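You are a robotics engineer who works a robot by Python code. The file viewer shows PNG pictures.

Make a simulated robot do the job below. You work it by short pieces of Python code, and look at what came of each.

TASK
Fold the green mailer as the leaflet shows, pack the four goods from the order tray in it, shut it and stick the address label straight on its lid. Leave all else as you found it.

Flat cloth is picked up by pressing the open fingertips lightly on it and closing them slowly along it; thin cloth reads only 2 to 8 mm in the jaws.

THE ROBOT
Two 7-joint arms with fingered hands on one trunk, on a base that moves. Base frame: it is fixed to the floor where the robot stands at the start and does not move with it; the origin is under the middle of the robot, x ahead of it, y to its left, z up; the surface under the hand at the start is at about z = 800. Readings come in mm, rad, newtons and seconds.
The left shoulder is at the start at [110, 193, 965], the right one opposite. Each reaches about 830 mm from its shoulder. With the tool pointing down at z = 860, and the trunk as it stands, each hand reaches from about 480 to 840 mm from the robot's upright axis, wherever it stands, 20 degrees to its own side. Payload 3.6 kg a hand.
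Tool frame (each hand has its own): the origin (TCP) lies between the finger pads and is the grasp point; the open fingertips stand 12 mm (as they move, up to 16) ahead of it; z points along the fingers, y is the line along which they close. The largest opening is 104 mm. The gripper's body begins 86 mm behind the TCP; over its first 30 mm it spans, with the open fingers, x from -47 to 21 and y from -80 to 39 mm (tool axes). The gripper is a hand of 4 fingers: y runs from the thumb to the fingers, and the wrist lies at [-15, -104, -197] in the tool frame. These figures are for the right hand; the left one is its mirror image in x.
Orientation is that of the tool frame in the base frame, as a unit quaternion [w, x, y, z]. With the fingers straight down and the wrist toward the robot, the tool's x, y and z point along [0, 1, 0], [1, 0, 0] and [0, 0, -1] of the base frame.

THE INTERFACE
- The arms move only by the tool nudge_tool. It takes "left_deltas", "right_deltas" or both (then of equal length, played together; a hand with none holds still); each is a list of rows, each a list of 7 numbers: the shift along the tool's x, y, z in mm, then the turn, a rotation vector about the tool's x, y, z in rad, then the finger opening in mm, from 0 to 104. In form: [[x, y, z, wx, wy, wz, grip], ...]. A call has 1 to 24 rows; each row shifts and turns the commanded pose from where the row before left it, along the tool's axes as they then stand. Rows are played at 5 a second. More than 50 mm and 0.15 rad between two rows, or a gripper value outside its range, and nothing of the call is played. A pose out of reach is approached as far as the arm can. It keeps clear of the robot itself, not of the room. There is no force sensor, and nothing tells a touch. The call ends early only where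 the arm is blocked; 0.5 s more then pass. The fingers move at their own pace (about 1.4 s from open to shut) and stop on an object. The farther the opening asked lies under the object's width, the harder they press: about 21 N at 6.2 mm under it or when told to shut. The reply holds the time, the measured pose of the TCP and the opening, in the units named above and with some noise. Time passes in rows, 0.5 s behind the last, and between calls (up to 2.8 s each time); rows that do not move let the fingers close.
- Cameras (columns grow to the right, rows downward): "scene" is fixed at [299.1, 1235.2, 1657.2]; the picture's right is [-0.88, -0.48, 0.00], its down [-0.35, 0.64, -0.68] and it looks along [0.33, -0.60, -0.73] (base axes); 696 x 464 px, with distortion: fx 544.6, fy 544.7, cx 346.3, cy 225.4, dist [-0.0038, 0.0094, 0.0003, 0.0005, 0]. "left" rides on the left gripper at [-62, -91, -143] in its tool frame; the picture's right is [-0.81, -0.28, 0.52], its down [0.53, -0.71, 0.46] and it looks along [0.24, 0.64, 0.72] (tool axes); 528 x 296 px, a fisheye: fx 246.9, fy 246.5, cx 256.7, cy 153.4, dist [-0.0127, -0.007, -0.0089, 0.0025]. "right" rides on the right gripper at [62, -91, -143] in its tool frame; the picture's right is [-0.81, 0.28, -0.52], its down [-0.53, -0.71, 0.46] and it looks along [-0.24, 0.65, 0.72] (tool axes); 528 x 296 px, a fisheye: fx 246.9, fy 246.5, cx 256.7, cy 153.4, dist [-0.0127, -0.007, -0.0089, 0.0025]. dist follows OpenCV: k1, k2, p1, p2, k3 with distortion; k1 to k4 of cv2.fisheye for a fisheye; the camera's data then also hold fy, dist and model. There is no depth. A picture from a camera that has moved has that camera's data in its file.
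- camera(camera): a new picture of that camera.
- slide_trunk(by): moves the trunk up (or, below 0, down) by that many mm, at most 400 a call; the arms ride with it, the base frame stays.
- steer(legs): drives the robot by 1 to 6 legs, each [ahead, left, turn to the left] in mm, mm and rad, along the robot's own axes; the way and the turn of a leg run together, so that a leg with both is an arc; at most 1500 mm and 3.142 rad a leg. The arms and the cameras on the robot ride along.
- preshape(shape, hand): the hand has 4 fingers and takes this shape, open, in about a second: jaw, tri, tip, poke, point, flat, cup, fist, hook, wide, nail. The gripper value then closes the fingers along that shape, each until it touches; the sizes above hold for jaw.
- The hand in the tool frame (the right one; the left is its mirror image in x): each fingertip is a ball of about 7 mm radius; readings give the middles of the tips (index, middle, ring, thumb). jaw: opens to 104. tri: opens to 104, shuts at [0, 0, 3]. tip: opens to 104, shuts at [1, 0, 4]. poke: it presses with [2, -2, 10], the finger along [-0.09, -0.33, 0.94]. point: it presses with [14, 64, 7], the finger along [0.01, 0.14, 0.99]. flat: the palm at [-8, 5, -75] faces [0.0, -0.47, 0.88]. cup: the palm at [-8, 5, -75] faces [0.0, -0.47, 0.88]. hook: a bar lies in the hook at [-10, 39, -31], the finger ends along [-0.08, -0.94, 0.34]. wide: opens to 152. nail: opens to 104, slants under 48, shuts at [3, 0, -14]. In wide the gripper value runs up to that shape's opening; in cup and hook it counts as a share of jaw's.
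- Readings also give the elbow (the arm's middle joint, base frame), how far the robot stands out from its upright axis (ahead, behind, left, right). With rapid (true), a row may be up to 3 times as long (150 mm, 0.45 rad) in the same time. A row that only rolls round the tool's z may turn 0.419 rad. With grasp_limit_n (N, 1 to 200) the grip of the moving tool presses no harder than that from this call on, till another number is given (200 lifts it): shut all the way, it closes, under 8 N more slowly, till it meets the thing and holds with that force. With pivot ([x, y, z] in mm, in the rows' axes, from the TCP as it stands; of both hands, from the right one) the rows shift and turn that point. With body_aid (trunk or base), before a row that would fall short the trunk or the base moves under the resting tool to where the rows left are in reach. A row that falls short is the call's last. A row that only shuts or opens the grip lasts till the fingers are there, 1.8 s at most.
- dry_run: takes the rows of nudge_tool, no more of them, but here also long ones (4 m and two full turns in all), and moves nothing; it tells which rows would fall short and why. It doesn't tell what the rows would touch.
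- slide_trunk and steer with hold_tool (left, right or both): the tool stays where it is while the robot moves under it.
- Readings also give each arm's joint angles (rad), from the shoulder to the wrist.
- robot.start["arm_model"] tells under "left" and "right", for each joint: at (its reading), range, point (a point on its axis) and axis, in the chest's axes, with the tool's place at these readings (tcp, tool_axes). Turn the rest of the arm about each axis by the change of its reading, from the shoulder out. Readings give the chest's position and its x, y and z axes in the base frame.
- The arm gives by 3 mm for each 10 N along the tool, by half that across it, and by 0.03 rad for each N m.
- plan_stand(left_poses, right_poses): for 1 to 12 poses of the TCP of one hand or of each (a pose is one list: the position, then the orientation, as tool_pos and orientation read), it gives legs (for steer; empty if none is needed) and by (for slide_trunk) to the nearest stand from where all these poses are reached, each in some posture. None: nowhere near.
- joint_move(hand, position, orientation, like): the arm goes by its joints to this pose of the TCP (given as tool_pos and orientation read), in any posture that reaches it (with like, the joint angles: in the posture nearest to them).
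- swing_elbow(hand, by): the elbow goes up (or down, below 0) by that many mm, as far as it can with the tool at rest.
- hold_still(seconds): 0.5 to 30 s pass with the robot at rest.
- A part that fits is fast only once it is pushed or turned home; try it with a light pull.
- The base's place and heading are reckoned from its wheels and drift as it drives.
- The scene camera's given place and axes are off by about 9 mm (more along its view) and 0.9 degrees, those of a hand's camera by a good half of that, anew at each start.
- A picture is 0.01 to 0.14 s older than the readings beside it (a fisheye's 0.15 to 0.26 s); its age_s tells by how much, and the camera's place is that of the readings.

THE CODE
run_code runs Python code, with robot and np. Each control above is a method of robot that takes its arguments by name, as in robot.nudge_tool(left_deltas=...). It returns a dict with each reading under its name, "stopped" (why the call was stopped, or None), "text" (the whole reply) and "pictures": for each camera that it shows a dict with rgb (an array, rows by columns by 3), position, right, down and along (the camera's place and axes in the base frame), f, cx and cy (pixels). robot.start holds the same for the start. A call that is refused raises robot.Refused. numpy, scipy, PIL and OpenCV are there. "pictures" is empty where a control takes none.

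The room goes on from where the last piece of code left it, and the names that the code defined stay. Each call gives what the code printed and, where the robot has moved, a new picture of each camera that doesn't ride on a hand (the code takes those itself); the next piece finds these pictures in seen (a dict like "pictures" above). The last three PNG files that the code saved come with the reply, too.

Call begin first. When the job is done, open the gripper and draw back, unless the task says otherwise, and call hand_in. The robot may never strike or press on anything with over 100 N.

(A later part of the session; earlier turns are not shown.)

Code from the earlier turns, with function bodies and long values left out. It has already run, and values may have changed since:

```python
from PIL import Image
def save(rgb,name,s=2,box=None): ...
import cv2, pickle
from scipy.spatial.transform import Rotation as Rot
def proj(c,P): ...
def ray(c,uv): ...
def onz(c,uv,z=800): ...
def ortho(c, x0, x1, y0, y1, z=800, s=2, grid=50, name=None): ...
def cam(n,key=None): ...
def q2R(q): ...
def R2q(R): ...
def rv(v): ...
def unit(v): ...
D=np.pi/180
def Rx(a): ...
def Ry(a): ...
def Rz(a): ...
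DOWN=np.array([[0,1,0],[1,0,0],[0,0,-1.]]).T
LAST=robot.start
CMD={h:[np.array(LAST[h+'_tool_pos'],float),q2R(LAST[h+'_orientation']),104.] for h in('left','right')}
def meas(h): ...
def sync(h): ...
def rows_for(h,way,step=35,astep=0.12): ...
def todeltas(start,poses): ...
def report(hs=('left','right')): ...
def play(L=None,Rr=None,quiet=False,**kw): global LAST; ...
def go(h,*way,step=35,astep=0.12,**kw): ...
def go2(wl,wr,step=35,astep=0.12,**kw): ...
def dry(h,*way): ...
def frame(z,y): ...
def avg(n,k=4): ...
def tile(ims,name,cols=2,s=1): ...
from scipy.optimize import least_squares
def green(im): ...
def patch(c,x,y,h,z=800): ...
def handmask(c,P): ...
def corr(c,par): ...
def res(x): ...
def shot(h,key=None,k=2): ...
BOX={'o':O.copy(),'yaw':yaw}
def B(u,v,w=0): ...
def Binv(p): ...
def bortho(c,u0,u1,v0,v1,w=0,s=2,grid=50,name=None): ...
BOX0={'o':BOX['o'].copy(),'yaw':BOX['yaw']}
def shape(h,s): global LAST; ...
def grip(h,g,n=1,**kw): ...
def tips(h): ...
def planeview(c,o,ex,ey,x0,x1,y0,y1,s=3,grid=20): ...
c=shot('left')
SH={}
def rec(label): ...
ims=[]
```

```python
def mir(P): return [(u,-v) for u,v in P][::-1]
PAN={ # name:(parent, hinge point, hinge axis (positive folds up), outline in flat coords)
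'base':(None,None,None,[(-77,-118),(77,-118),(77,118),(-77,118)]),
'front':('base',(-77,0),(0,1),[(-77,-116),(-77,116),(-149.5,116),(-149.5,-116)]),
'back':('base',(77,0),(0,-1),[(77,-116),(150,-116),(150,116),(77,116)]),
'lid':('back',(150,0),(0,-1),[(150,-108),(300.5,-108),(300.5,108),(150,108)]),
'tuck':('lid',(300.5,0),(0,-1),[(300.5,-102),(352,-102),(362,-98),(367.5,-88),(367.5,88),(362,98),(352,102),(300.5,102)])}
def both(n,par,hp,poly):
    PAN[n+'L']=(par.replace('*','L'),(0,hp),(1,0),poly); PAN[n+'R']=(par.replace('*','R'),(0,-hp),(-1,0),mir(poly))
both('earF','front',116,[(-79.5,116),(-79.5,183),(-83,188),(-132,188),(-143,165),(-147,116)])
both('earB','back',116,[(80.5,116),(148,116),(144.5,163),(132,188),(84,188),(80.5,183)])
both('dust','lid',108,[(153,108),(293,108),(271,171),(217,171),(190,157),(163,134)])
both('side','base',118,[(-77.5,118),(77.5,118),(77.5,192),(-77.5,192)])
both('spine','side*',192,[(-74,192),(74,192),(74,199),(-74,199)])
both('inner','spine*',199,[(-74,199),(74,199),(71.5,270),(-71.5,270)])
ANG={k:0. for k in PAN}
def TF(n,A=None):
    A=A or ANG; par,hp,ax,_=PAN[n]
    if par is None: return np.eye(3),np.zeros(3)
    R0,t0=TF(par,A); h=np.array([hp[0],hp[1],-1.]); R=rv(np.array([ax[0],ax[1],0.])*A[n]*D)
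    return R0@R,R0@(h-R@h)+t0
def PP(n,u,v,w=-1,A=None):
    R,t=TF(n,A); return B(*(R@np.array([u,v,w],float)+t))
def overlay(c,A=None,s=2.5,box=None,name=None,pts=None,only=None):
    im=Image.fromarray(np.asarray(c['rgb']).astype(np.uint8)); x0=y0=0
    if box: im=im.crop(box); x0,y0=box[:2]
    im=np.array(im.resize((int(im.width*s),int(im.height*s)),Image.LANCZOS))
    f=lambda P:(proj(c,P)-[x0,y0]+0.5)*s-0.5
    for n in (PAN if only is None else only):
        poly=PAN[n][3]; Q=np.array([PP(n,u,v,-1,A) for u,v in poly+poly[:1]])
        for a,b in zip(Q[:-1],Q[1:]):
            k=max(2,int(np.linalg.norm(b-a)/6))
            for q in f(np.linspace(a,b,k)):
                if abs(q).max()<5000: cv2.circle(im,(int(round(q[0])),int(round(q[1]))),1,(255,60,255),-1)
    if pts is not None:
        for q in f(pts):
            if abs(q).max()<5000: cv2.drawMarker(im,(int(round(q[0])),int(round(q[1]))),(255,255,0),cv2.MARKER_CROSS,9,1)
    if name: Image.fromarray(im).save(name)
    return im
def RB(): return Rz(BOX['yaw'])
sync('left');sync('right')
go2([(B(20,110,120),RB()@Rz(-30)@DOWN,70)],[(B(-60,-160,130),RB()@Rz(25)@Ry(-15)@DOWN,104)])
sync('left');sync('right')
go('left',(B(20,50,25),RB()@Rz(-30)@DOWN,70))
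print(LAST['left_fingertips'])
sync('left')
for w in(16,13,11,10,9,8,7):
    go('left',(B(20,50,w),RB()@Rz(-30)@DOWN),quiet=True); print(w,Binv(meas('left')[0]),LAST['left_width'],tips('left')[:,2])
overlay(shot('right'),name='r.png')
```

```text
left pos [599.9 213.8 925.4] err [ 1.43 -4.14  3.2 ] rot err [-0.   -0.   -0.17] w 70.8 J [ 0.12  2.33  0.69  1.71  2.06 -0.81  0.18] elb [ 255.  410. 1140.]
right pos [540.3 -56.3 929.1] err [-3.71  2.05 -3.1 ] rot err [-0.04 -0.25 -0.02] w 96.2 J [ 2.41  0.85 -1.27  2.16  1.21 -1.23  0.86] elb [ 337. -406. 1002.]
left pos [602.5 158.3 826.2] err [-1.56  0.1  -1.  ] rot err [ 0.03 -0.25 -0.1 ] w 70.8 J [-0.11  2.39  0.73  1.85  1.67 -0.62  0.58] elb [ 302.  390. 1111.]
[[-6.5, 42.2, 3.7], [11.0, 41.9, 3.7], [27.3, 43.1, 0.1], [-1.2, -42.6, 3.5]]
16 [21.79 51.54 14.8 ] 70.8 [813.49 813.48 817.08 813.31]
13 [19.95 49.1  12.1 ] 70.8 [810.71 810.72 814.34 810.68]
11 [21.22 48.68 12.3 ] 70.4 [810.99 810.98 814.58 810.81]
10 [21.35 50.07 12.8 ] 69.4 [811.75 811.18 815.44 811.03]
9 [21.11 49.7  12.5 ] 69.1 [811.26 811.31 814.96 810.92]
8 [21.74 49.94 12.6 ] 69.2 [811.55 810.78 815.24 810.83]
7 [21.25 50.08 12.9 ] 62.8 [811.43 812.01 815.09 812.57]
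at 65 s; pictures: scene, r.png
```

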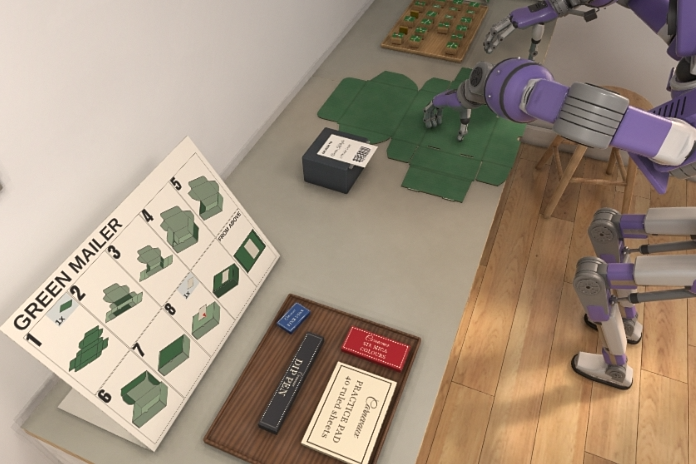

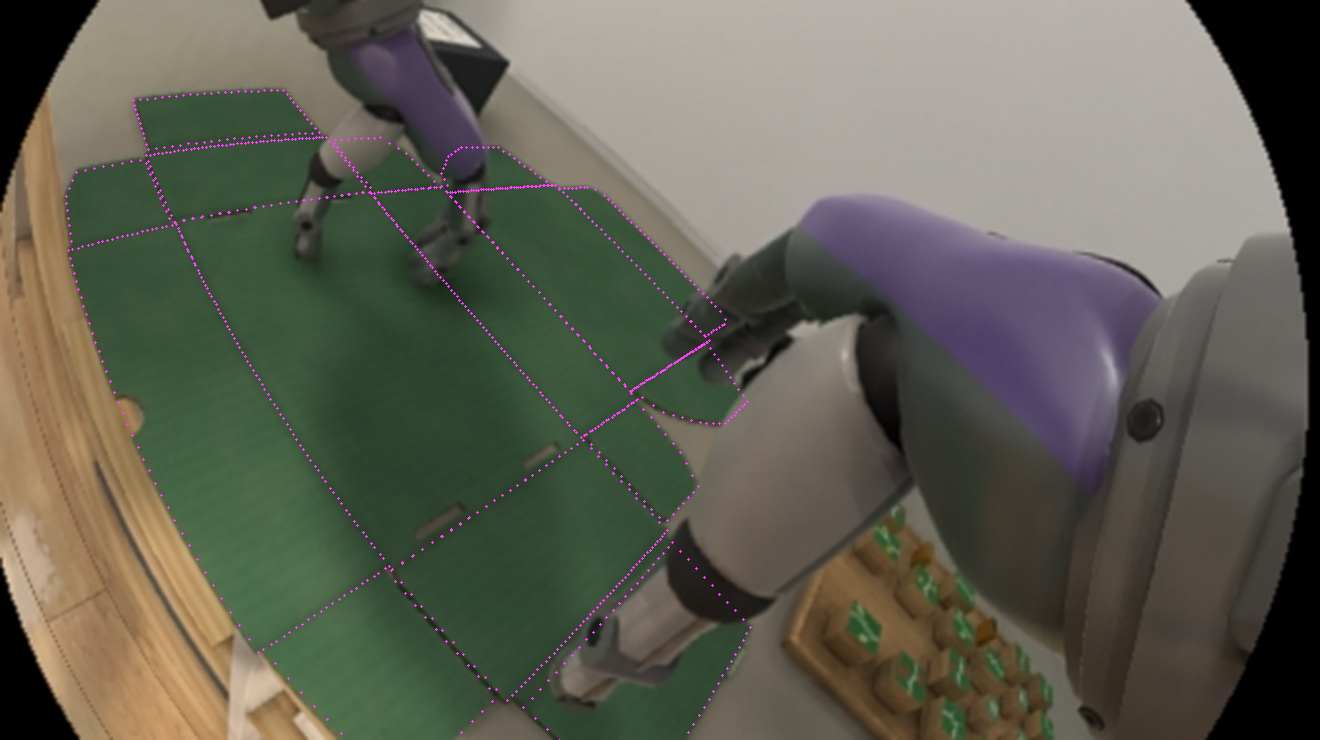

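```python
go('left',(B(20,50,10),None),quiet=True); print(Binv(meas('left')[0]),LAST['left_width'],LAST['left_fingertips'])
go('left',(B(-8,50,10),None),step=5); print(Binv(meas('left')[0]),LAST['left_width'],LAST['left_fingertips'])
c=shot('right'); overlay(c,name='r.png'); bortho(c,-220,200,-250,300,s=2,name='l.png')
```

```text
[21.99 48.31 11.9 ] 64.3 [[-6.3, 40.8, 4.3], [11.1, 40.3, 3.0], [27.3, 43.1, 0.1], [-0.1, -38.6, 2.4]]
left pos [580.9 154.7 814.1] err [ 4.71 -0.89  1.9 ] rot err [-0.13 -0.22  0.31] w 66.8 J [-0.1   2.35  0.73  1.96  1.54 -0.63  0.73] elb [ 294.  400. 1110.]
[-3.39 48.68 11.9 ] 66.8 [[-5.8, 42.1, 3.9], [10.2, 43.0, 4.3], [27.3, 43.1, 0.1], [1.1, -40.1, 3.3]]
at 71 s; pictures: scene, r.png, l.png
```

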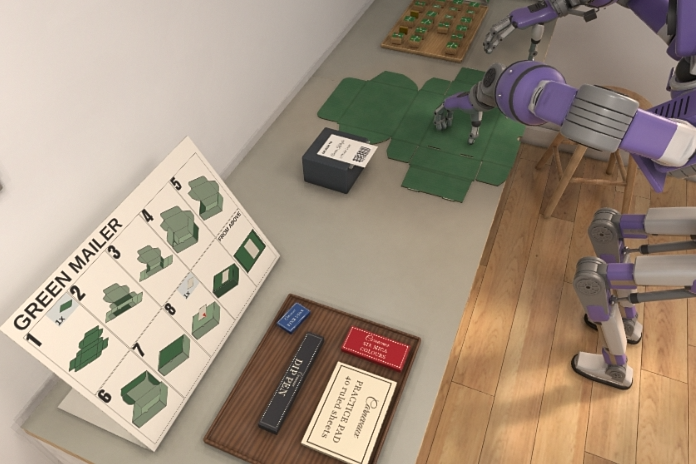

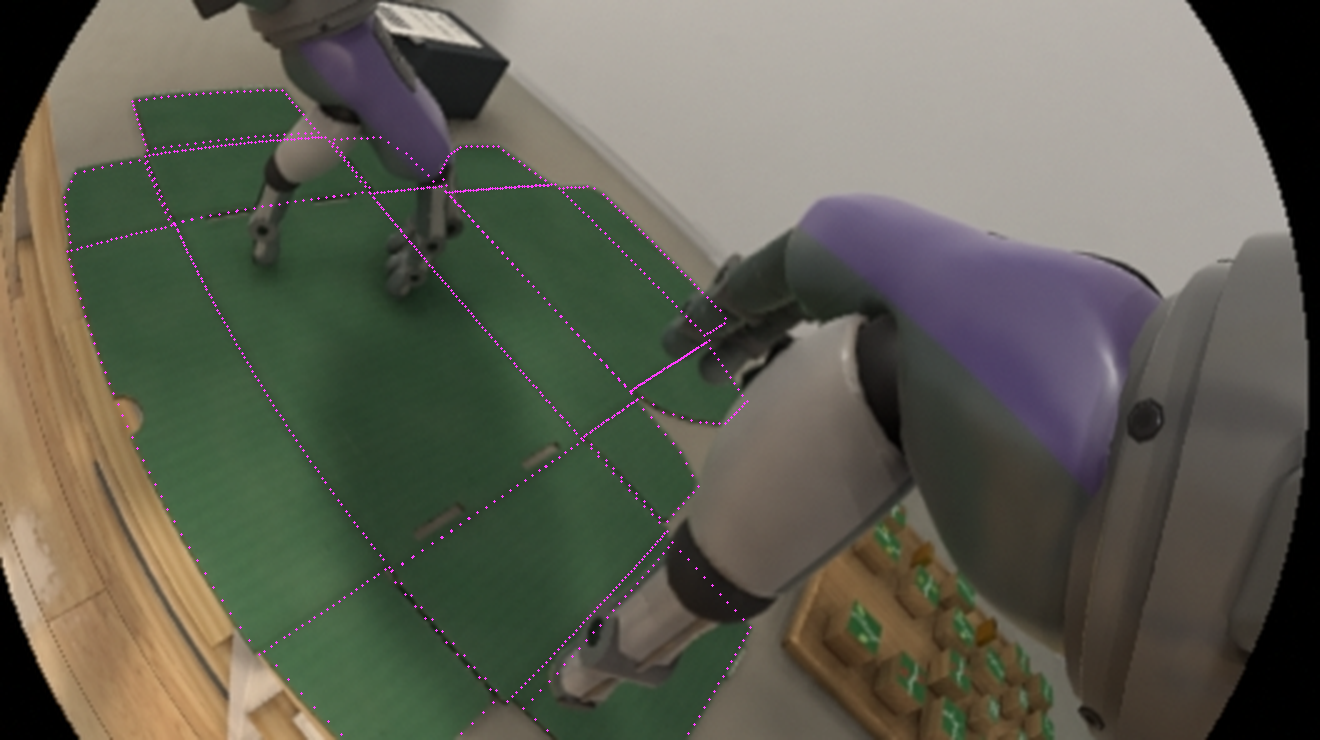

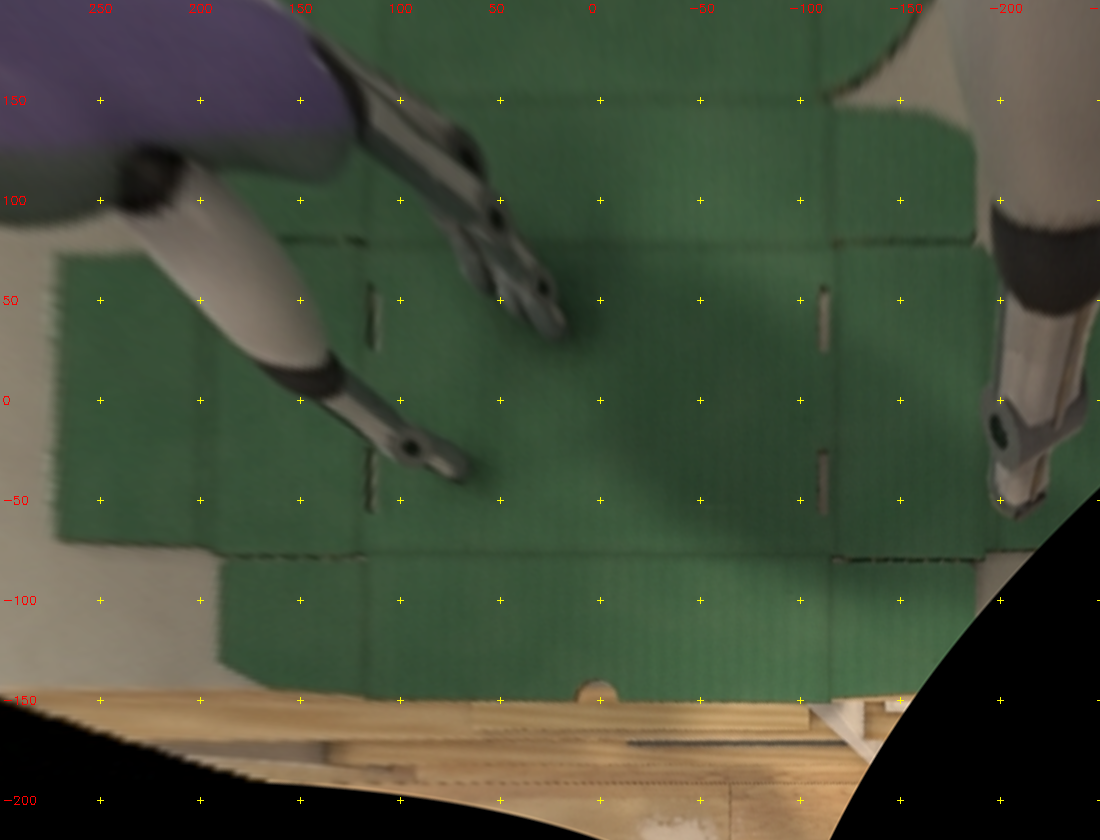

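```python
def hold(t):
    global LAST
    LAST=robot.hold_still(seconds=t)
def settle(h,p=None,R=None,n=1):
    # in free air only: re-base on the measured pose and go to the target again
    p=CMD[h][0].copy() if p is None else p; R=CMD[h][1].copy() if R is None else R
    for i in range(n):
        sync(h); go(h,(p,R),quiet=True)
go('left',(B(-3,49,25),None),(B(35,55,25),None),quiet=True); settle('left')
go('left',(B(35,55,10.5),None),step=6)
shape('right','nail'); grip('right',46,3); hold(1); print(LAST['right_fingertips'])
TH=np.array(LAST['right_fingertips'][3])
Rf=RB()@Rz(10)@Ry(-40)@DOWN
def at(tip,loc,R): return np.asarray(tip)-R@np.asarray(loc,float)
dry('right',(at(B(-175,-50,-14),TH,Rf),Rf))
```

```text
left pos [618.3 163.8 813.7] err [-0.23 -0.78  1.  ] rot err [-0.1  -0.48 -0.1 ] w 68.6 J [-0.18  2.4   0.76  1.79  1.67 -0.61  0.55] elb [ 310.  387. 1098.]
[[1.2, 30.2, -13.9], [-9.0, -4.9, -47.0], [-24.9, -7.3, -55.1], [0.3, -30.0, -14.2]]
right hand would fall short: row 1 (row 1: joint 4 at its end (1 is at the shoulder); short by 86.0 mm and 0.227 rad; the last pose is in reach with the trunk moved by 50.0 mm; with body_aid the robot looks for a place from which the rows are in reach)
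right fingertips at the last pose, as now bent (base frame): [[465.0, 52.0, 826.0], [423.0, 30.0, 830.0], [420.0, 12.0, 834.0], [421.0, 40.0, 788.0]]
at 80 s; pictures: scene
```

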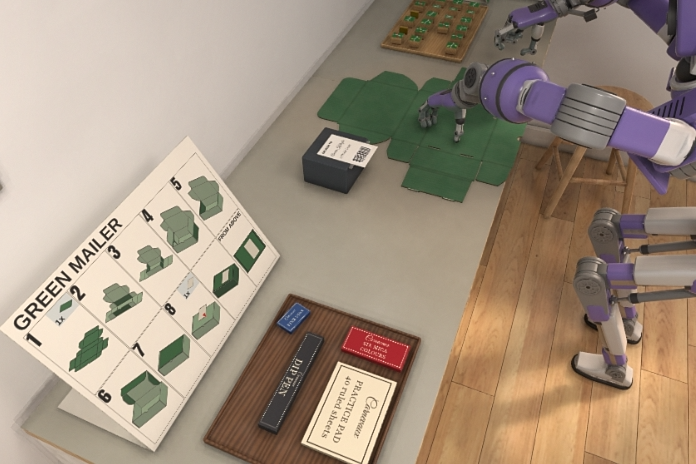

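```python
AM=robot.start['arm_model']
def chest(): return np.array(LAST['chest position'],float),np.array(LAST['chest axes'],float).T
def rod(a,t):
    K=np.array([[0,-a[2],a[1]],[a[2],0,-a[0]],[-a[1],a[0],0]]); return np.eye(3)+np.sin(t)*K+(1-np.cos(t))*K@K
AMN={h:dict(at=np.array(AM[h]['at']),pt=np.array(AM[h]['point']),ax=np.array([unit(a) for a in AM[h]['axis']]),rg=np.array(AM[h]['range']),tcp=np.array(AM[h]['tcp']),R=Rot.from_matrix(np.array(AM[h]['tool_axes']).T).as_matrix()) for h in('left','right')}
def fk(h,q,ch=None):
    m=AMN[h]; cp,cR=ch or chest(); R=cR.copy(); t=cp.copy(); pts=[];axs=[]
    for i in range(7):
        pts.append(R@m['pt'][i]+t); axs.append(R@m['ax'][i])
        Ri=rod(m['ax'][i],q[i]-m['at'][i]); t=t+R@(m['pt'][i]-Ri@m['pt'][i]); R=R@Ri
    return R@m['tcp']+t,R@m['R'],np.array(pts),np.array(axs)
def ik(h,p,R,q0=None,ch=None,it=80):
    q=np.array(LAST[h+'_joint angles'] if q0 is None else q0,float); rg=AMN[h]['rg']
    for k in range(it):
        P,RR,pts,axs=fk(h,q,ch); e=np.r_[(p-P)/300,Rot.from_matrix(R@RR.T).as_rotvec()]
        if np.linalg.norm(e)<1e-3: break
        J=np.r_[np.cross(axs,P-pts).T/300,axs.T]
        W=np.ones(7)
        for _ in range(2):
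            dq=W*(J.T@np.linalg.solve((J*W)@J.T+2e-3*np.eye(6),e))
            W=np.where(((q>rg[:,1]-0.06)&(dq>0))|((q<rg[:,0]+0.06)&(dq<0)),0.0,W)
        dq*=min(1,0.25/(np.abs(dq).max()+1e-9)); q=np.clip(q+dq,rg[:,0]+0.05,rg[:,1]-0.05)
    return q,np.linalg.norm(e[:3])*300,np.linalg.norm(e[3:])/D,pts
for h in('left','right'):
    P,R,pts,_=fk(h,LAST[h+'_joint angles']); print(P,meas(h)[0],pts.round())
print(chest())
go('left',(B(35,55,40),None),quiet=True)
def trunk(by,**kw):
    global LAST
    LAST=robot.slide_trunk(by=by,**kw); print(LAST['stopped'],LAST['chest position'],LAST['chest axes'][0],LAST['trunk travel left (down, up)']); sync('left');sync('right'); report()
trunk(120,hold_tool='both')
```

```text
[617.09 163.78 814.37] [618.  163.  815.1] [[ 110.  125.  962.]
 [ 110.  193.  962.]
 [ 163.  256. 1006.]
 [ 310.  390. 1101.]
 [ 394.  347. 1080.]
 [ 528.  221. 1011.]
 [ 558.  207.  967.]]
[539.17 -55.23 928.94] [539.8 -55.4 927.6] [[ 110. -124.  962.]
 [ 110. -192.  962.]
 [ 171. -263.  971.]
 [ 333. -408. 1004.]
 [ 377. -329. 1038.]
 [ 415. -145. 1092.]
 [ 452. -123. 1058.]]
(array([ 94.3,   0.1, 974.7]), array([[ 0.77,  0.  ,  0.64],
       [ 0.  ,  1.  ,  0.  ],
       [-0.64,  0.  ,  0.77]]))
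None [68.2, -0.4, 1091.5] [0.8321, 0.0, -0.5547] [-311.0, 225.0]
left pos [619.7 164.4 841. ] err [0. 0. 0.] rot err [0. 0. 0.] w 69.0 J [-0.5   2.49  0.7   1.66  1.54 -0.43  0.62] elb [ 326.  366. 1181.]
right pos [541.5 -55.3 926.9] err [0. 0. 0.] rot err [0. 0. 0.] w 44.2 J [ 2.08  0.87 -1.45  2.16  0.88 -1.02  0.93] elb [ 311. -412. 1069.]
at 83 s; pictures: scene
```

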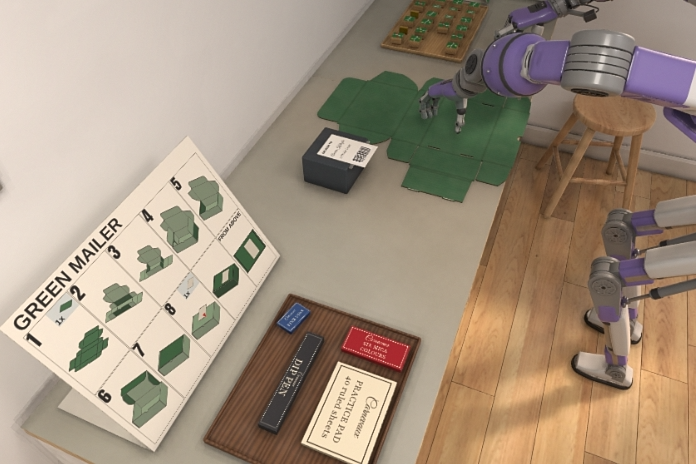

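```python
def elbow(h,by):
    global LAST
    LAST=robot.swing_elbow(hand=h,by=by); report([h])
elbow('left',-90)
RL=RB()@Rz(-30)@DOWN
sync('left'); go('left',(B(35,55,25),RL),quiet=True); settle('left')
go('left',(B(35,55,10.5),None),step=6)
dry('right',(at(B(-175,-50,60),TH,Rf),Rf),(at(B(-175,-50,-14),TH,Rf),Rf),(at(B(-150,-50,20),TH,Rf),Rf),(at(B(-60,-50,55),TH,Rf),Rf))
```

```text
left pos [619.8 164.5 841.4] err [0.1 0.1 0.4] rot err [ 0.16 -0.03 -0.  ] w 69.1 J [-0.89  2.3   1.31  1.66  1.3  -0.79  0.53] elb [ 316.  407. 1094.]
left pos [619.2 164.5 813.7] err [ 0.67 -0.08  1.  ] rot err [-0.54 -0.21  0.31] w 69.0 J [-0.93  2.32  1.25  1.64  1.25 -0.7   0.58] elb [ 314.  403. 1091.]
every row is in reach
right fingertips at the last pose, as now bent (base frame): [[577.0, 64.0, 896.0], [534.0, 41.0, 900.0], [531.0, 24.0, 904.0], [533.0, 51.0, 858.0]]
at 87 s; pictures: scene
```

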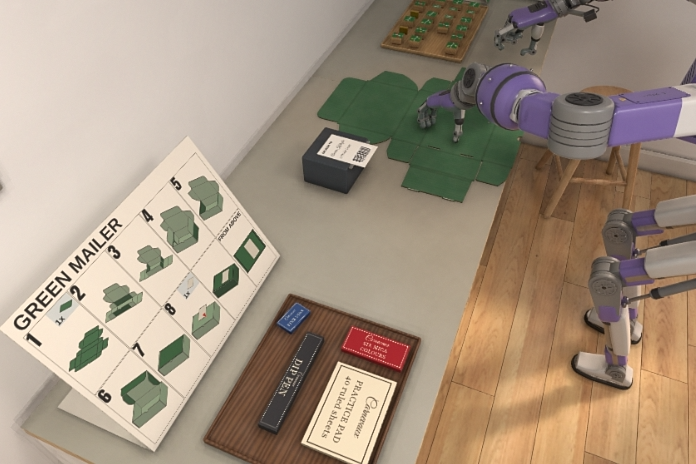

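```python
go('right',(at(B(-175,-50,60),TH,Rf),Rf),(at(B(-168,-50,-14),TH,Rf),Rf),quiet=True); settle('right')
go('right',(at(B(-153,-50,-14),TH,Rf),Rf),step=5); print(Binv(tips('right')))
c=shot('right'); a=overlay(c,s=1.6,pts=tips('right'))
go('right',(at(B(-153,-50,8),TH,Rf),Rf),step=5); print(Binv(tips('right')))
c=shot('right'); b=overlay(c,s=1.6,pts=tips('right')); tile([a,b],'r.png',1,1.3)
```

```text
right pos [472.   52.1 794.5] err [-0.19  1.39 -2.11] rot err [-0.09  0.04 -0.17] w 44.2 J [ 1.59  0.44 -1.81  2.18 -0.47 -1.55  1.64] elb [ 328. -296.  919.]
[[-107.58  -39.66   22.34]
 [-153.29  -57.93   25.2 ]
 [-157.51  -74.8    29.89]
 [-152.92  -47.47  -17.09]]
right pos [471.9  51.9 814.2] err [-0.29  1.19 -4.41] rot err [-0.11  0.01 -0.08] w 46.4 J [ 1.61  0.44 -1.77  2.23 -0.43 -1.57  1.59] elb [ 331. -300.  924.]
[[-107.71  -39.82   42.05]
 [-153.4   -58.16   44.89]
 [-157.6   -75.02   49.59]
 [-154.43  -48.26    3.57]]
at 92 s; pictures: scene, r.png
```

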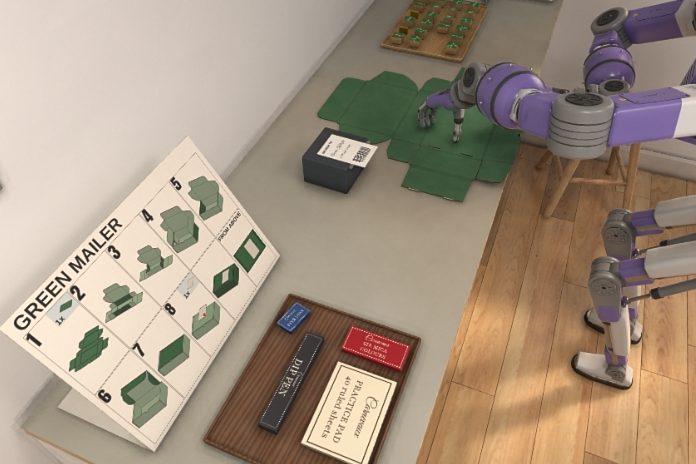

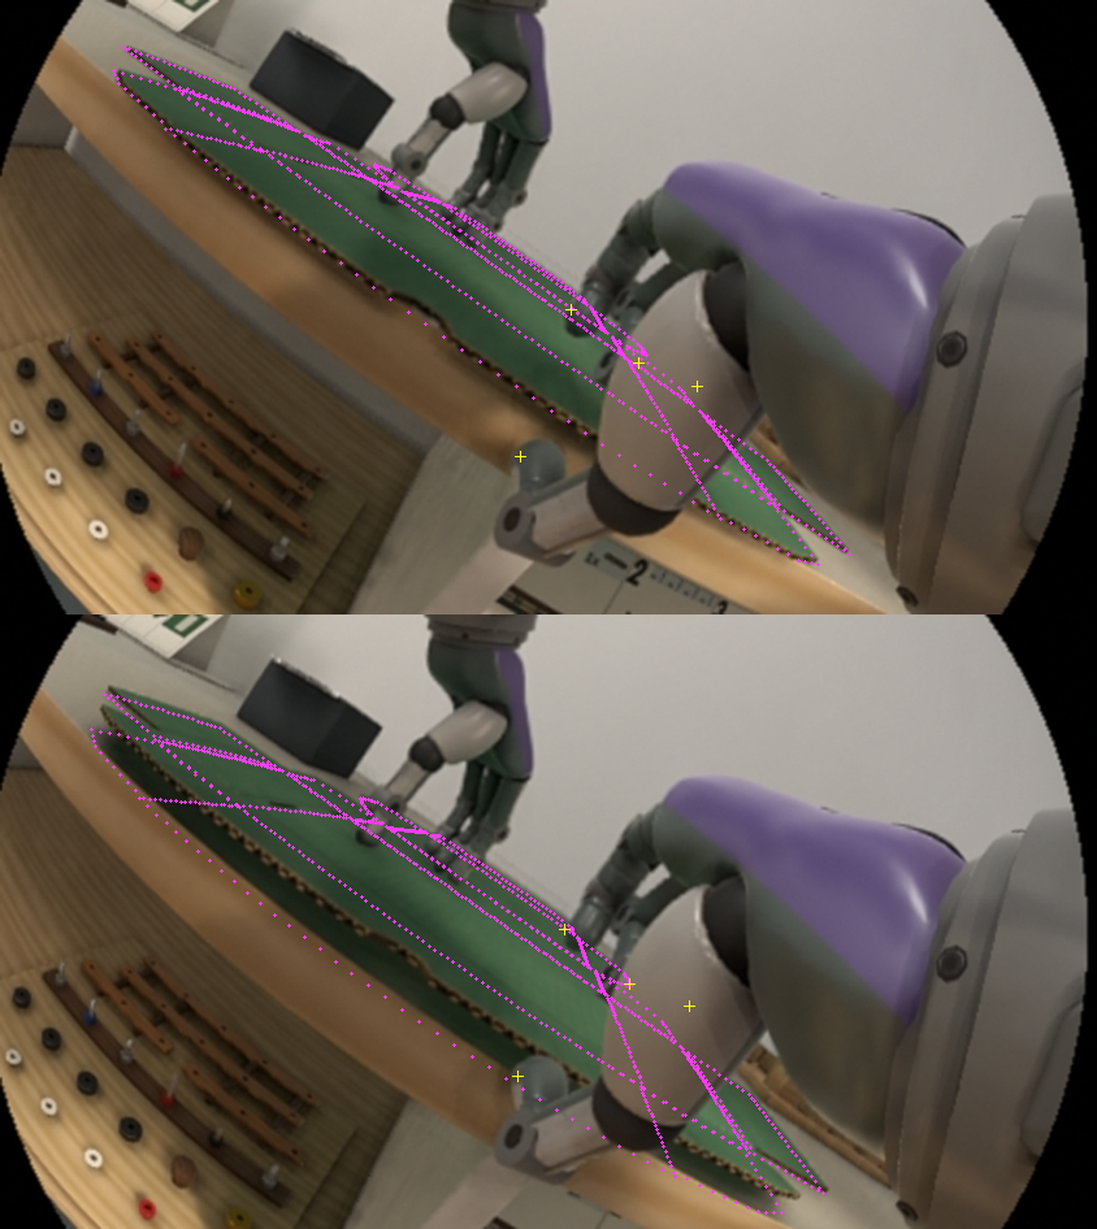

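```python
def ftip(th,r=56,v=-50,off=8.5):
    t=th*D; return B(-77-r*np.cos(t)-off*np.sin(t),v,-1+r*np.sin(t)-off*np.cos(t))
way=[(at(ftip(th,r),TH,Rf),Rf) for th,r in((17,70),(22,62),(30,58),(40,56),(50,56))]
go('right',*way,step=8)
A=dict(ANG,front=50); a=overlay(shot('right'),A,s=1.6,pts=tips('right'),only=['front','base','earFL','earFR'])
go('right',*[(at(ftip(th),TH,Rf),Rf) for th in(60,70,80,90)],step=10)
A=dict(ANG,front=90); b=overlay(shot('right'),A,s=1.6,pts=tips('right'),only=['front','base','earFL','earFR'])
c2=overlay(shot('left'),A,s=1.6,only=['front','base','earFL','earFR'])
go('right',*[(at(ftip(th),TH,Rf),Rf) for th in(80,70,60,50,40)],step=10)
d=overlay(shot('left','t'),A,s=1.6,only=['front','base','earFL','earFR'])
tile([a,b,c2,d],'r.png',2,1)
```

```text
right pos [503.9  53.8 843.7] err [-1.64 -0.03 -3.34] rot err [-0.11  0.01 -0.08] w 46.3 J [ 1.7   0.45 -1.71  2.2  -0.31 -1.51  1.57] elb [ 348. -302.  948.]
right pos [538.3  54.9 862.3] err [-1.1  -2.1  -3.31] rot err [-0.14  0.04 -0.02] w 45.6 J [ 1.76  0.45 -1.65  2.13 -0.22 -1.43  1.56] elb [ 357. -298.  966.]
right pos [498.8  54.3 836.7] err [-0.91  1.01 -2.39] rot err [-0.11  0.01 -0.08] w 44.9 J [ 1.68  0.44 -1.72  2.2  -0.33 -1.52  1.58] elb [ 345. -302.  943.]
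at 97 s; pictures: scene, r.png
```

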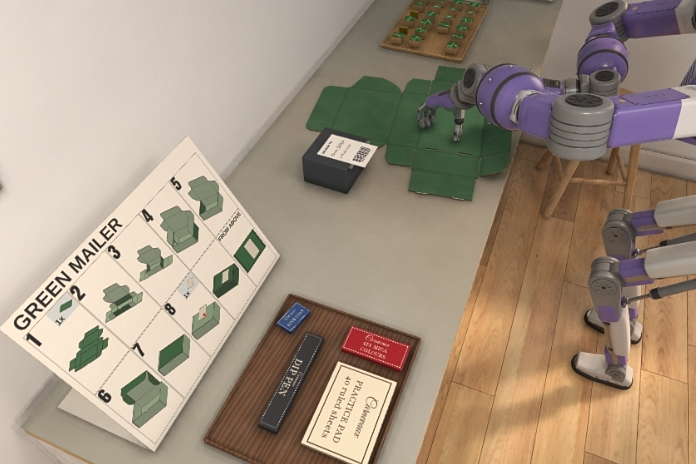

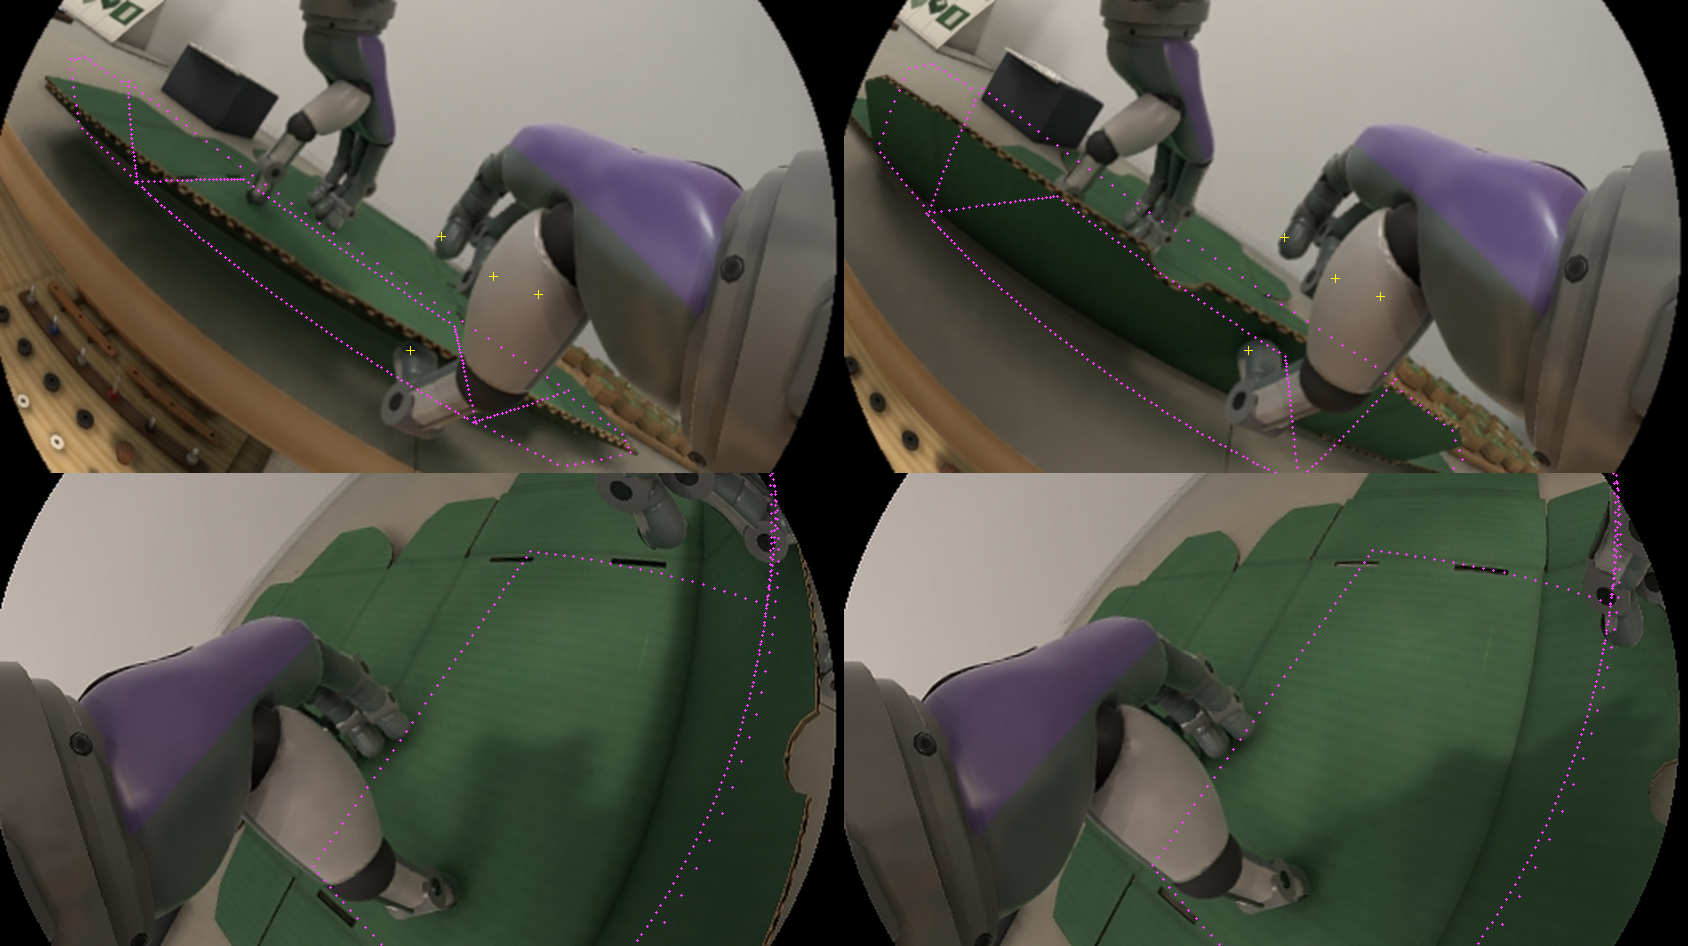

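```python
from scipy.ndimage import map_coordinates
BOX['tilt']=np.zeros(2)
def RB3(): return Rz(BOX['yaw'])@rv([BOX['tilt'][0]*D,BOX['tilt'][1]*D,0])
TK=2.6
def allTF(A):
    T={}; Rb=RB3()
    for n,(par,hp,ax,_) in PAN.items():
        if par is None: T[n]=(Rb,BOX['o']); continue
        R0,t0=T[par]; h=np.array([hp[0],hp[1],-1.]); R=rod(np.array([ax[0],ax[1],0.]),A[n]*D); T[n]=(R0@R,R0@(h-R@h)+t0)
    return T
def PP(n,u,v,w=-1,A=None):
    R,t=allTF(A or ANG)[n]; return R@np.array([u,v,w],float)+t
SAMP={}
for n,(par,hp,ax,poly) in PAN.items():
    Q=np.array(poly+poly[:1],float); cen=Q[:-1].mean(0); pts=[];nr=[];tg=[]
    for a,b in zip(Q[:-1],Q[1:]):
        L=np.linalg.norm(b-a); k=max(1,int(L/6)); t=(b-a)/L; m=np.array([t[1],-t[0]]); m=m if m@((a+b)/2-cen)>0 else -m
        for i in range(k): pts.append(a+(b-a)*(i+.5)/k); nr.append(m); tg.append(t)
    z=np.zeros((len(pts),1)); SAMP[n]=(np.c_[pts,z],np.c_[nr,z],np.c_[tg,z])
def gness(rgb):
    f=cv2.GaussianBlur(rgb.astype(np.float32),(0,0),0.5); g=(f[...,1]-f[...,0])/(f.sum(-1)+25); return np.clip((g-0.0)/0.11,0,1)
def getp(keys): return np.array([{'x':BOX['o'][0],'y':BOX['o'][1],'z':BOX['o'][2],'yaw':BOX['yaw'],'tx':BOX['tilt'][0],'ty':BOX['tilt'][1]}[k] if k not in ANG else ANG[k] for k in keys],float)
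def setp(keys,x):
    BOX['o']=BOX['o'].copy(); BOX['tilt']=BOX['tilt'].copy()
    for k,v in zip(keys,x):
        if k in ANG: ANG[k]=float(v)
        elif k in('x','y','z'): BOX['o']['xyz'.index(k)]=v
        elif k=='yaw': BOX['yaw']=float(v)
        else: BOX['tilt'][('tx','ty').index(k)]=v
def matches(c,S):
    T=allTF(ANG); H,W=c['rgb'].shape[:2]; mask=np.zeros((H*2,W*2),np.uint8); out=[]
    if 'g' not in c: c['g']=gness(c['rgb'])
    info=[]
    for n in PAN:
        R,t=T[n]; p,m,tg=SAMP[n]; w=0 if (c['position']-t)@R[:,2]>0 else -TK
        pl=p+[0,0,w]; P=pl@R.T+t; uv=proj(c,P)
        ok=uv[:,0]>-5000
        if ok.sum()>2: cv2.fillPoly(mask,[np.round(uv[ok]*2+.5).astype(np.int32)],1)
        d=proj(c,P+tg@R.T)-uv; d/=np.linalg.norm(d,axis=1)[:,None]+1e-9; nn=np.c_[d[:,1],-d[:,0]]
        sg=np.sign(((proj(c,P+m@R.T)-uv)*nn).sum(1)); nn*=sg[:,None]; info.append((n,pl,uv,nn))
    ss=np.arange(-S-1.5,S+1.51,0.5)
    for n,pl,uv,nn in info:
        ok=(uv[:,0]>3)&(uv[:,0]<W-4)&(uv[:,1]>3)&(uv[:,1]<H-4)
        for k in(2,4):
            q=np.clip(np.round((uv+nn*k)*2+.5).astype(int),0,[2*W-1,2*H-1]); ok&=mask[q[:,1],q[:,0]]==0
        if c['model']=='fisheye': ok&=np.hypot(uv[:,0]-c['cx'],uv[:,1]-c['cy'])<250
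        if not ok.any(): continue
        pl,uv,nn=pl[ok],uv[ok],nn[ok]; Q=uv[:,None]+ss[None,:,None]*nn[:,None]
        g=map_coordinates(c['g'],[Q[...,1],Q[...,0]],order=1,mode='nearest'); gr=g[:,:-6]-g[:,6:]; s2=ss[3:-3]
        sc=gr*(1-0.3*(s2/S)**2); i=sc.argmax(1); ok=gr[np.arange(len(i)),i]>0.45
        wgt=np.clip(gr,0,None)**4*(np.abs(s2[None]-s2[i][:,None])<=2); off=(wgt*s2).sum(1)/(wgt.sum(1)+1e-9)
        if ok.any(): out.append((n,pl[ok],(uv+nn*off[:,None])[ok],nn[ok]))
    return out
def fit(cams,keys,Ss=(12,8,5,3,3),manual=(),verbose=True):
    for S in Ss:
        M=[(c,matches(c,S)) for c in cams]; x0=getp(keys)
        def rs(x):
            setp(keys,x); T=allTF(ANG); r=[(x-x0)/np.array([10 if k in ANG else 5 for k in keys])]
            for c,ms in M:
                for n,pl,uv,nn in ms: r.append(((proj(c,pl@T[n][0].T+T[n][1])-uv)*nn).sum(1))
            for c,n,pl,uv in manual: r.append(np.repeat(proj(c,T[n][0]@np.array(pl,float)+T[n][1])[0]-uv,6))
            return np.concatenate(r)
        s=least_squares(rs,x0,loss='cauchy',f_scale=max(0.7,S/4),max_nfev=8,diff_step=None); r=rs(s.x)[len(keys):]
    cnt={}
    for c,ms in M:
        for n,pl,uv,nn in ms: cnt[n]=cnt.get(n,0)+len(pl)
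    if verbose: print({k:round(float(v),1) for k,v in zip(keys,s.x)},'med',np.median(np.abs(r)).round(2),'inl',int((np.abs(r)<1).sum()),cnt)
    return int((np.abs(r)<1).sum())
def overlay(c,A=None,s=2.5,box=None,name=None,pts=None,only=None):
    im=Image.fromarray(np.asarray(c['rgb']).astype(np.uint8)); x0=y0=0
    if box: im=im.crop(box); x0,y0=box[:2]
    im=np.array(im.resize((int(im.width*s),int(im.height*s)),Image.LANCZOS))
    f=lambda P:(proj(c,P)-[x0,y0]+0.5)*s-0.5
    T=allTF(A or ANG)
    for n in (PAN if only is None else only):
        for q in f((SAMP[n][0]+[0,0,-1])@T[n][0].T+T[n][1]):
            if abs(q).max()<5000: cv2.circle(im,(int(round(q[0])),int(round(q[1]))),1,(255,60,255),-1)
    if pts is not None:
        for q in f(pts):
            if abs(q).max()<5000: cv2.drawMarker(im,(int(round(q[0])),int(round(q[1]))),(255,255,0),cv2.MARKER_CROSS,9,1)
    if name: Image.fromarray(im).save(name)
    return im
go('right',(at(B(-170,-50,20),TH,Rf),Rf),(B(-120,-170,130),RB()@Rz(25)@Ry(-15)@DOWN))
cr=shot('right'); cl=shot('left'); cs=shot('scene')
bortho(cr,-180,450,-350,300,s=1.6,name='r.png')
```

```text
right pos [484.5 -71.8 932.2] err [-0.7  2.1  0. ] rot err [ 0.47 -0.04  0.15] w 44.9 J [ 2.13  1.   -1.49  2.38  0.86 -1.05  1.04] elb [ 278. -440. 1083.]
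at 99 s; pictures: scene, r.png
```

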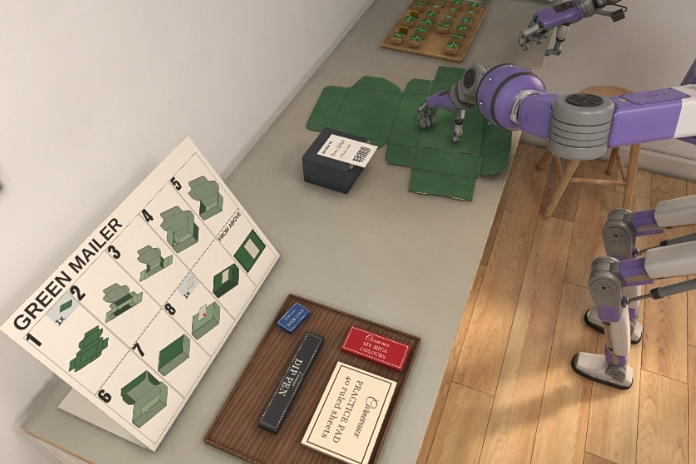

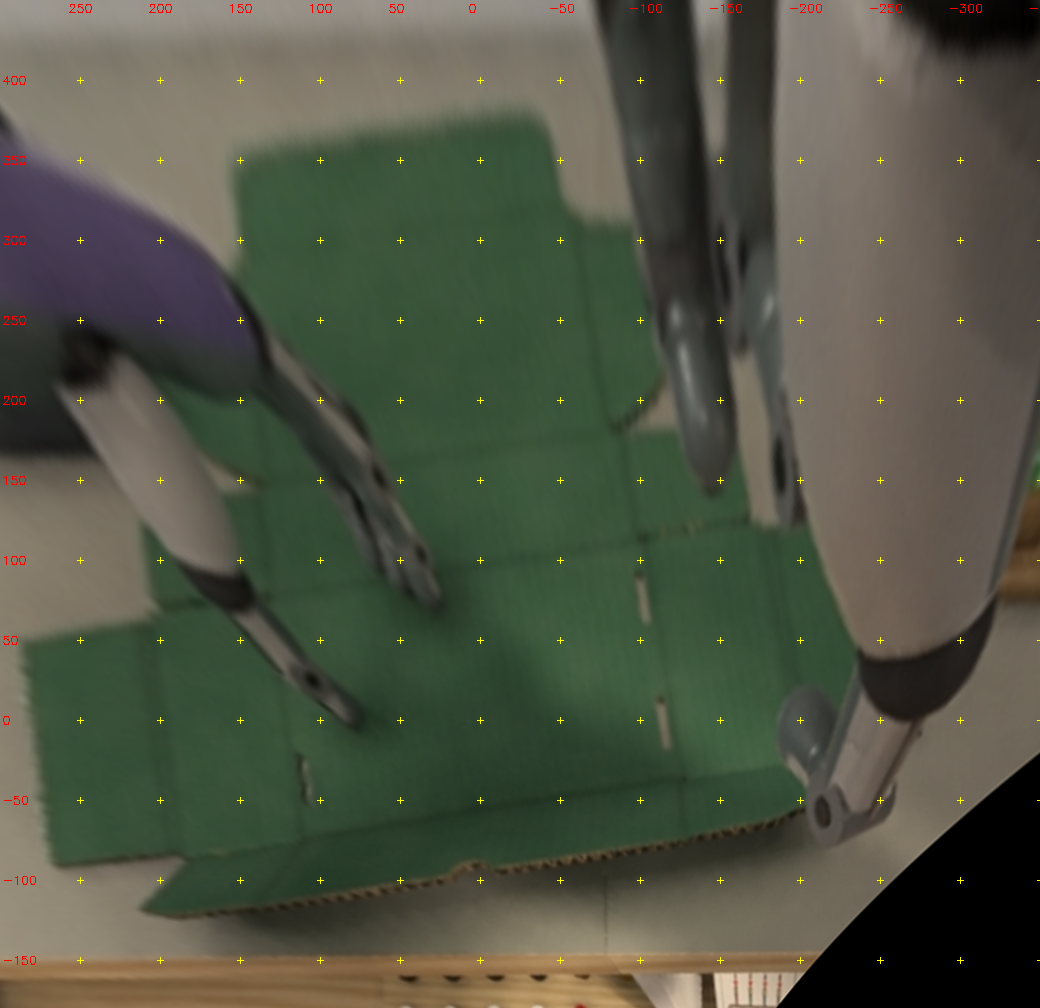

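```python
def B0(u,v,w=0): return BOX0['o']+Rz(BOX0['yaw'])@np.array([u,v,w],float)
BOX['o']=B0(19,3,0.4); BOX['yaw']=BOX0['yaw']+8.7; ANG['front']=30
fit([cr,cl,cs],['x','y','yaw','front','earFL','earFR'])
tile([overlay(cr,s=1.6),overlay(cl,s=1.6),overlay(cs,s=3,box=(280,50,560,210))],'r.png',2)
print(Binv(tips('left')),Binv(meas('left')[0]),Binv(CMD['left'][0]))
```

```text
{'x': 610.1, 'y': 112.4, 'yaw': 14.2, 'front': 28.0, 'earFL': -1.0, 'earFR': -0.3} med 0.52 inl 402 {'front': 52, 'lid': 16, 'tuck': 110, 'earFL': 40, 'earFR': 26, 'earBL': 43, 'earBR': 47, 'dustL': 18, 'dustR': 73, 'sideL': 4, 'sideR': 8, 'spineL': 4, 'spineR': 4, 'innerL': 88, 'innerR': 35, 'back': 1}
[[ 51.88  19.81   8.15]
 [ 63.39  31.73   8.33]
 [ 73.62  44.18  12.  ]
 [-10.21  76.54   7.95]] [22.89 49.61 11.7 ] [21.   48.52 10.1 ]
at 99 s; pictures: r.png
```

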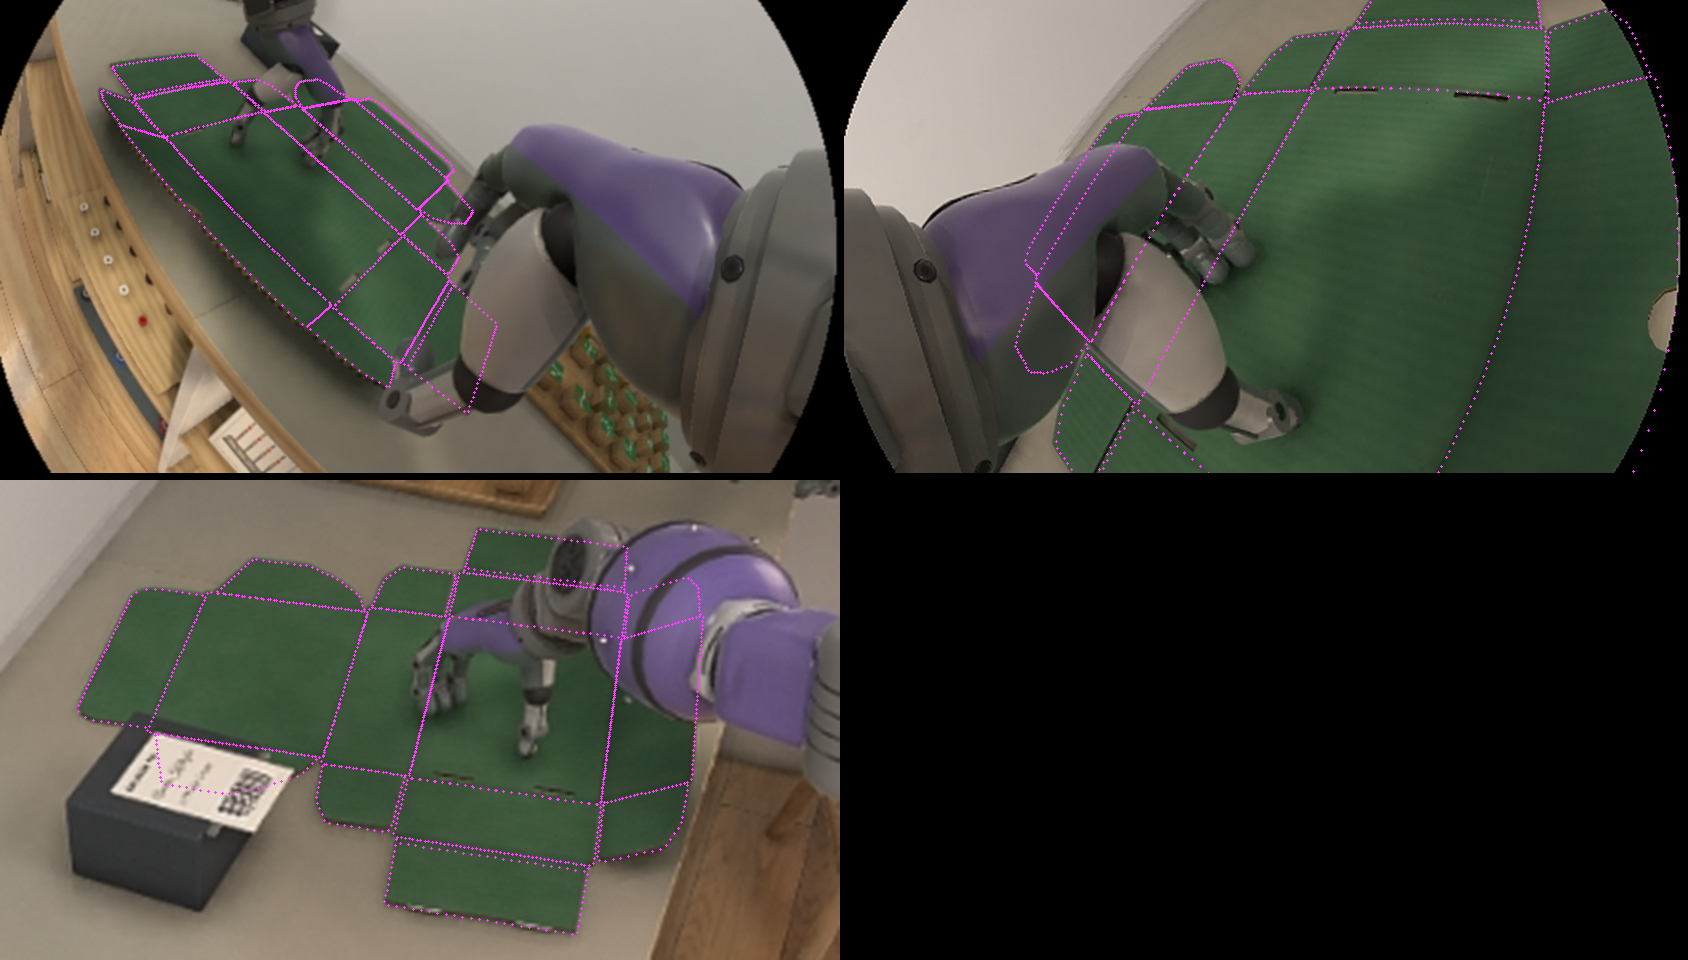

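```python
BOX['o'][2]=802.6
p=CMD['left'][0]; go('left',(p+[0,0,25],None),quiet=True)
RL=RB()@Rz(-75)@DOWN
dry('left',(B(5,20,30),RL))
shape('right','flat'); hold(1.0); print(LAST['right_fingertips'],LAST['right_width'])
sync('left'); go('left',(B(5,20,25),RL,80)); settle('left')
go('left',(B(5,20,7),None),step=5); print(Binv(tips('left')))
c=shot('right'); overlay(c,name='r.png',pts=tips('right'))
```

```text
every row is in reach
left fingertips at the last pose, as now bent (base frame): [[626.0, 94.0, 829.0], [641.0, 103.0, 829.0], [655.0, 110.0, 833.0], [590.0, 171.0, 829.0]]
[[12.1, 95.2, -24.8], [-10.9, 105.4, -20.3], [-32.8, 98.5, -24.0], [40.8, 57.0, -46.9]] 0.0
left pos [609.4 132.4 827. ] err [-0.63 -0.6  -0.6 ] rot err [ 0.09 -0.33 -0.15] w 77.1 J [-0.97  2.39  1.37  1.43  1.93 -0.79 -0.55] elb [ 331.  385. 1078.]
left pos [611. 133. 814.] err [0.97 0.   4.4 ] rot err [-0.5  -0.37  0.43] w 75.7 J [-0.99  2.4   1.33  1.41  1.96 -0.74 -0.58] elb [ 333.  385. 1076.]
[[ 12.03 -26.32   7.38]
 [ 26.84 -22.12   8.6 ]
 [ 44.65 -18.62  11.44]
 [ -6.97  65.77   9.39]]
at 105 s; pictures: scene, r.png
```

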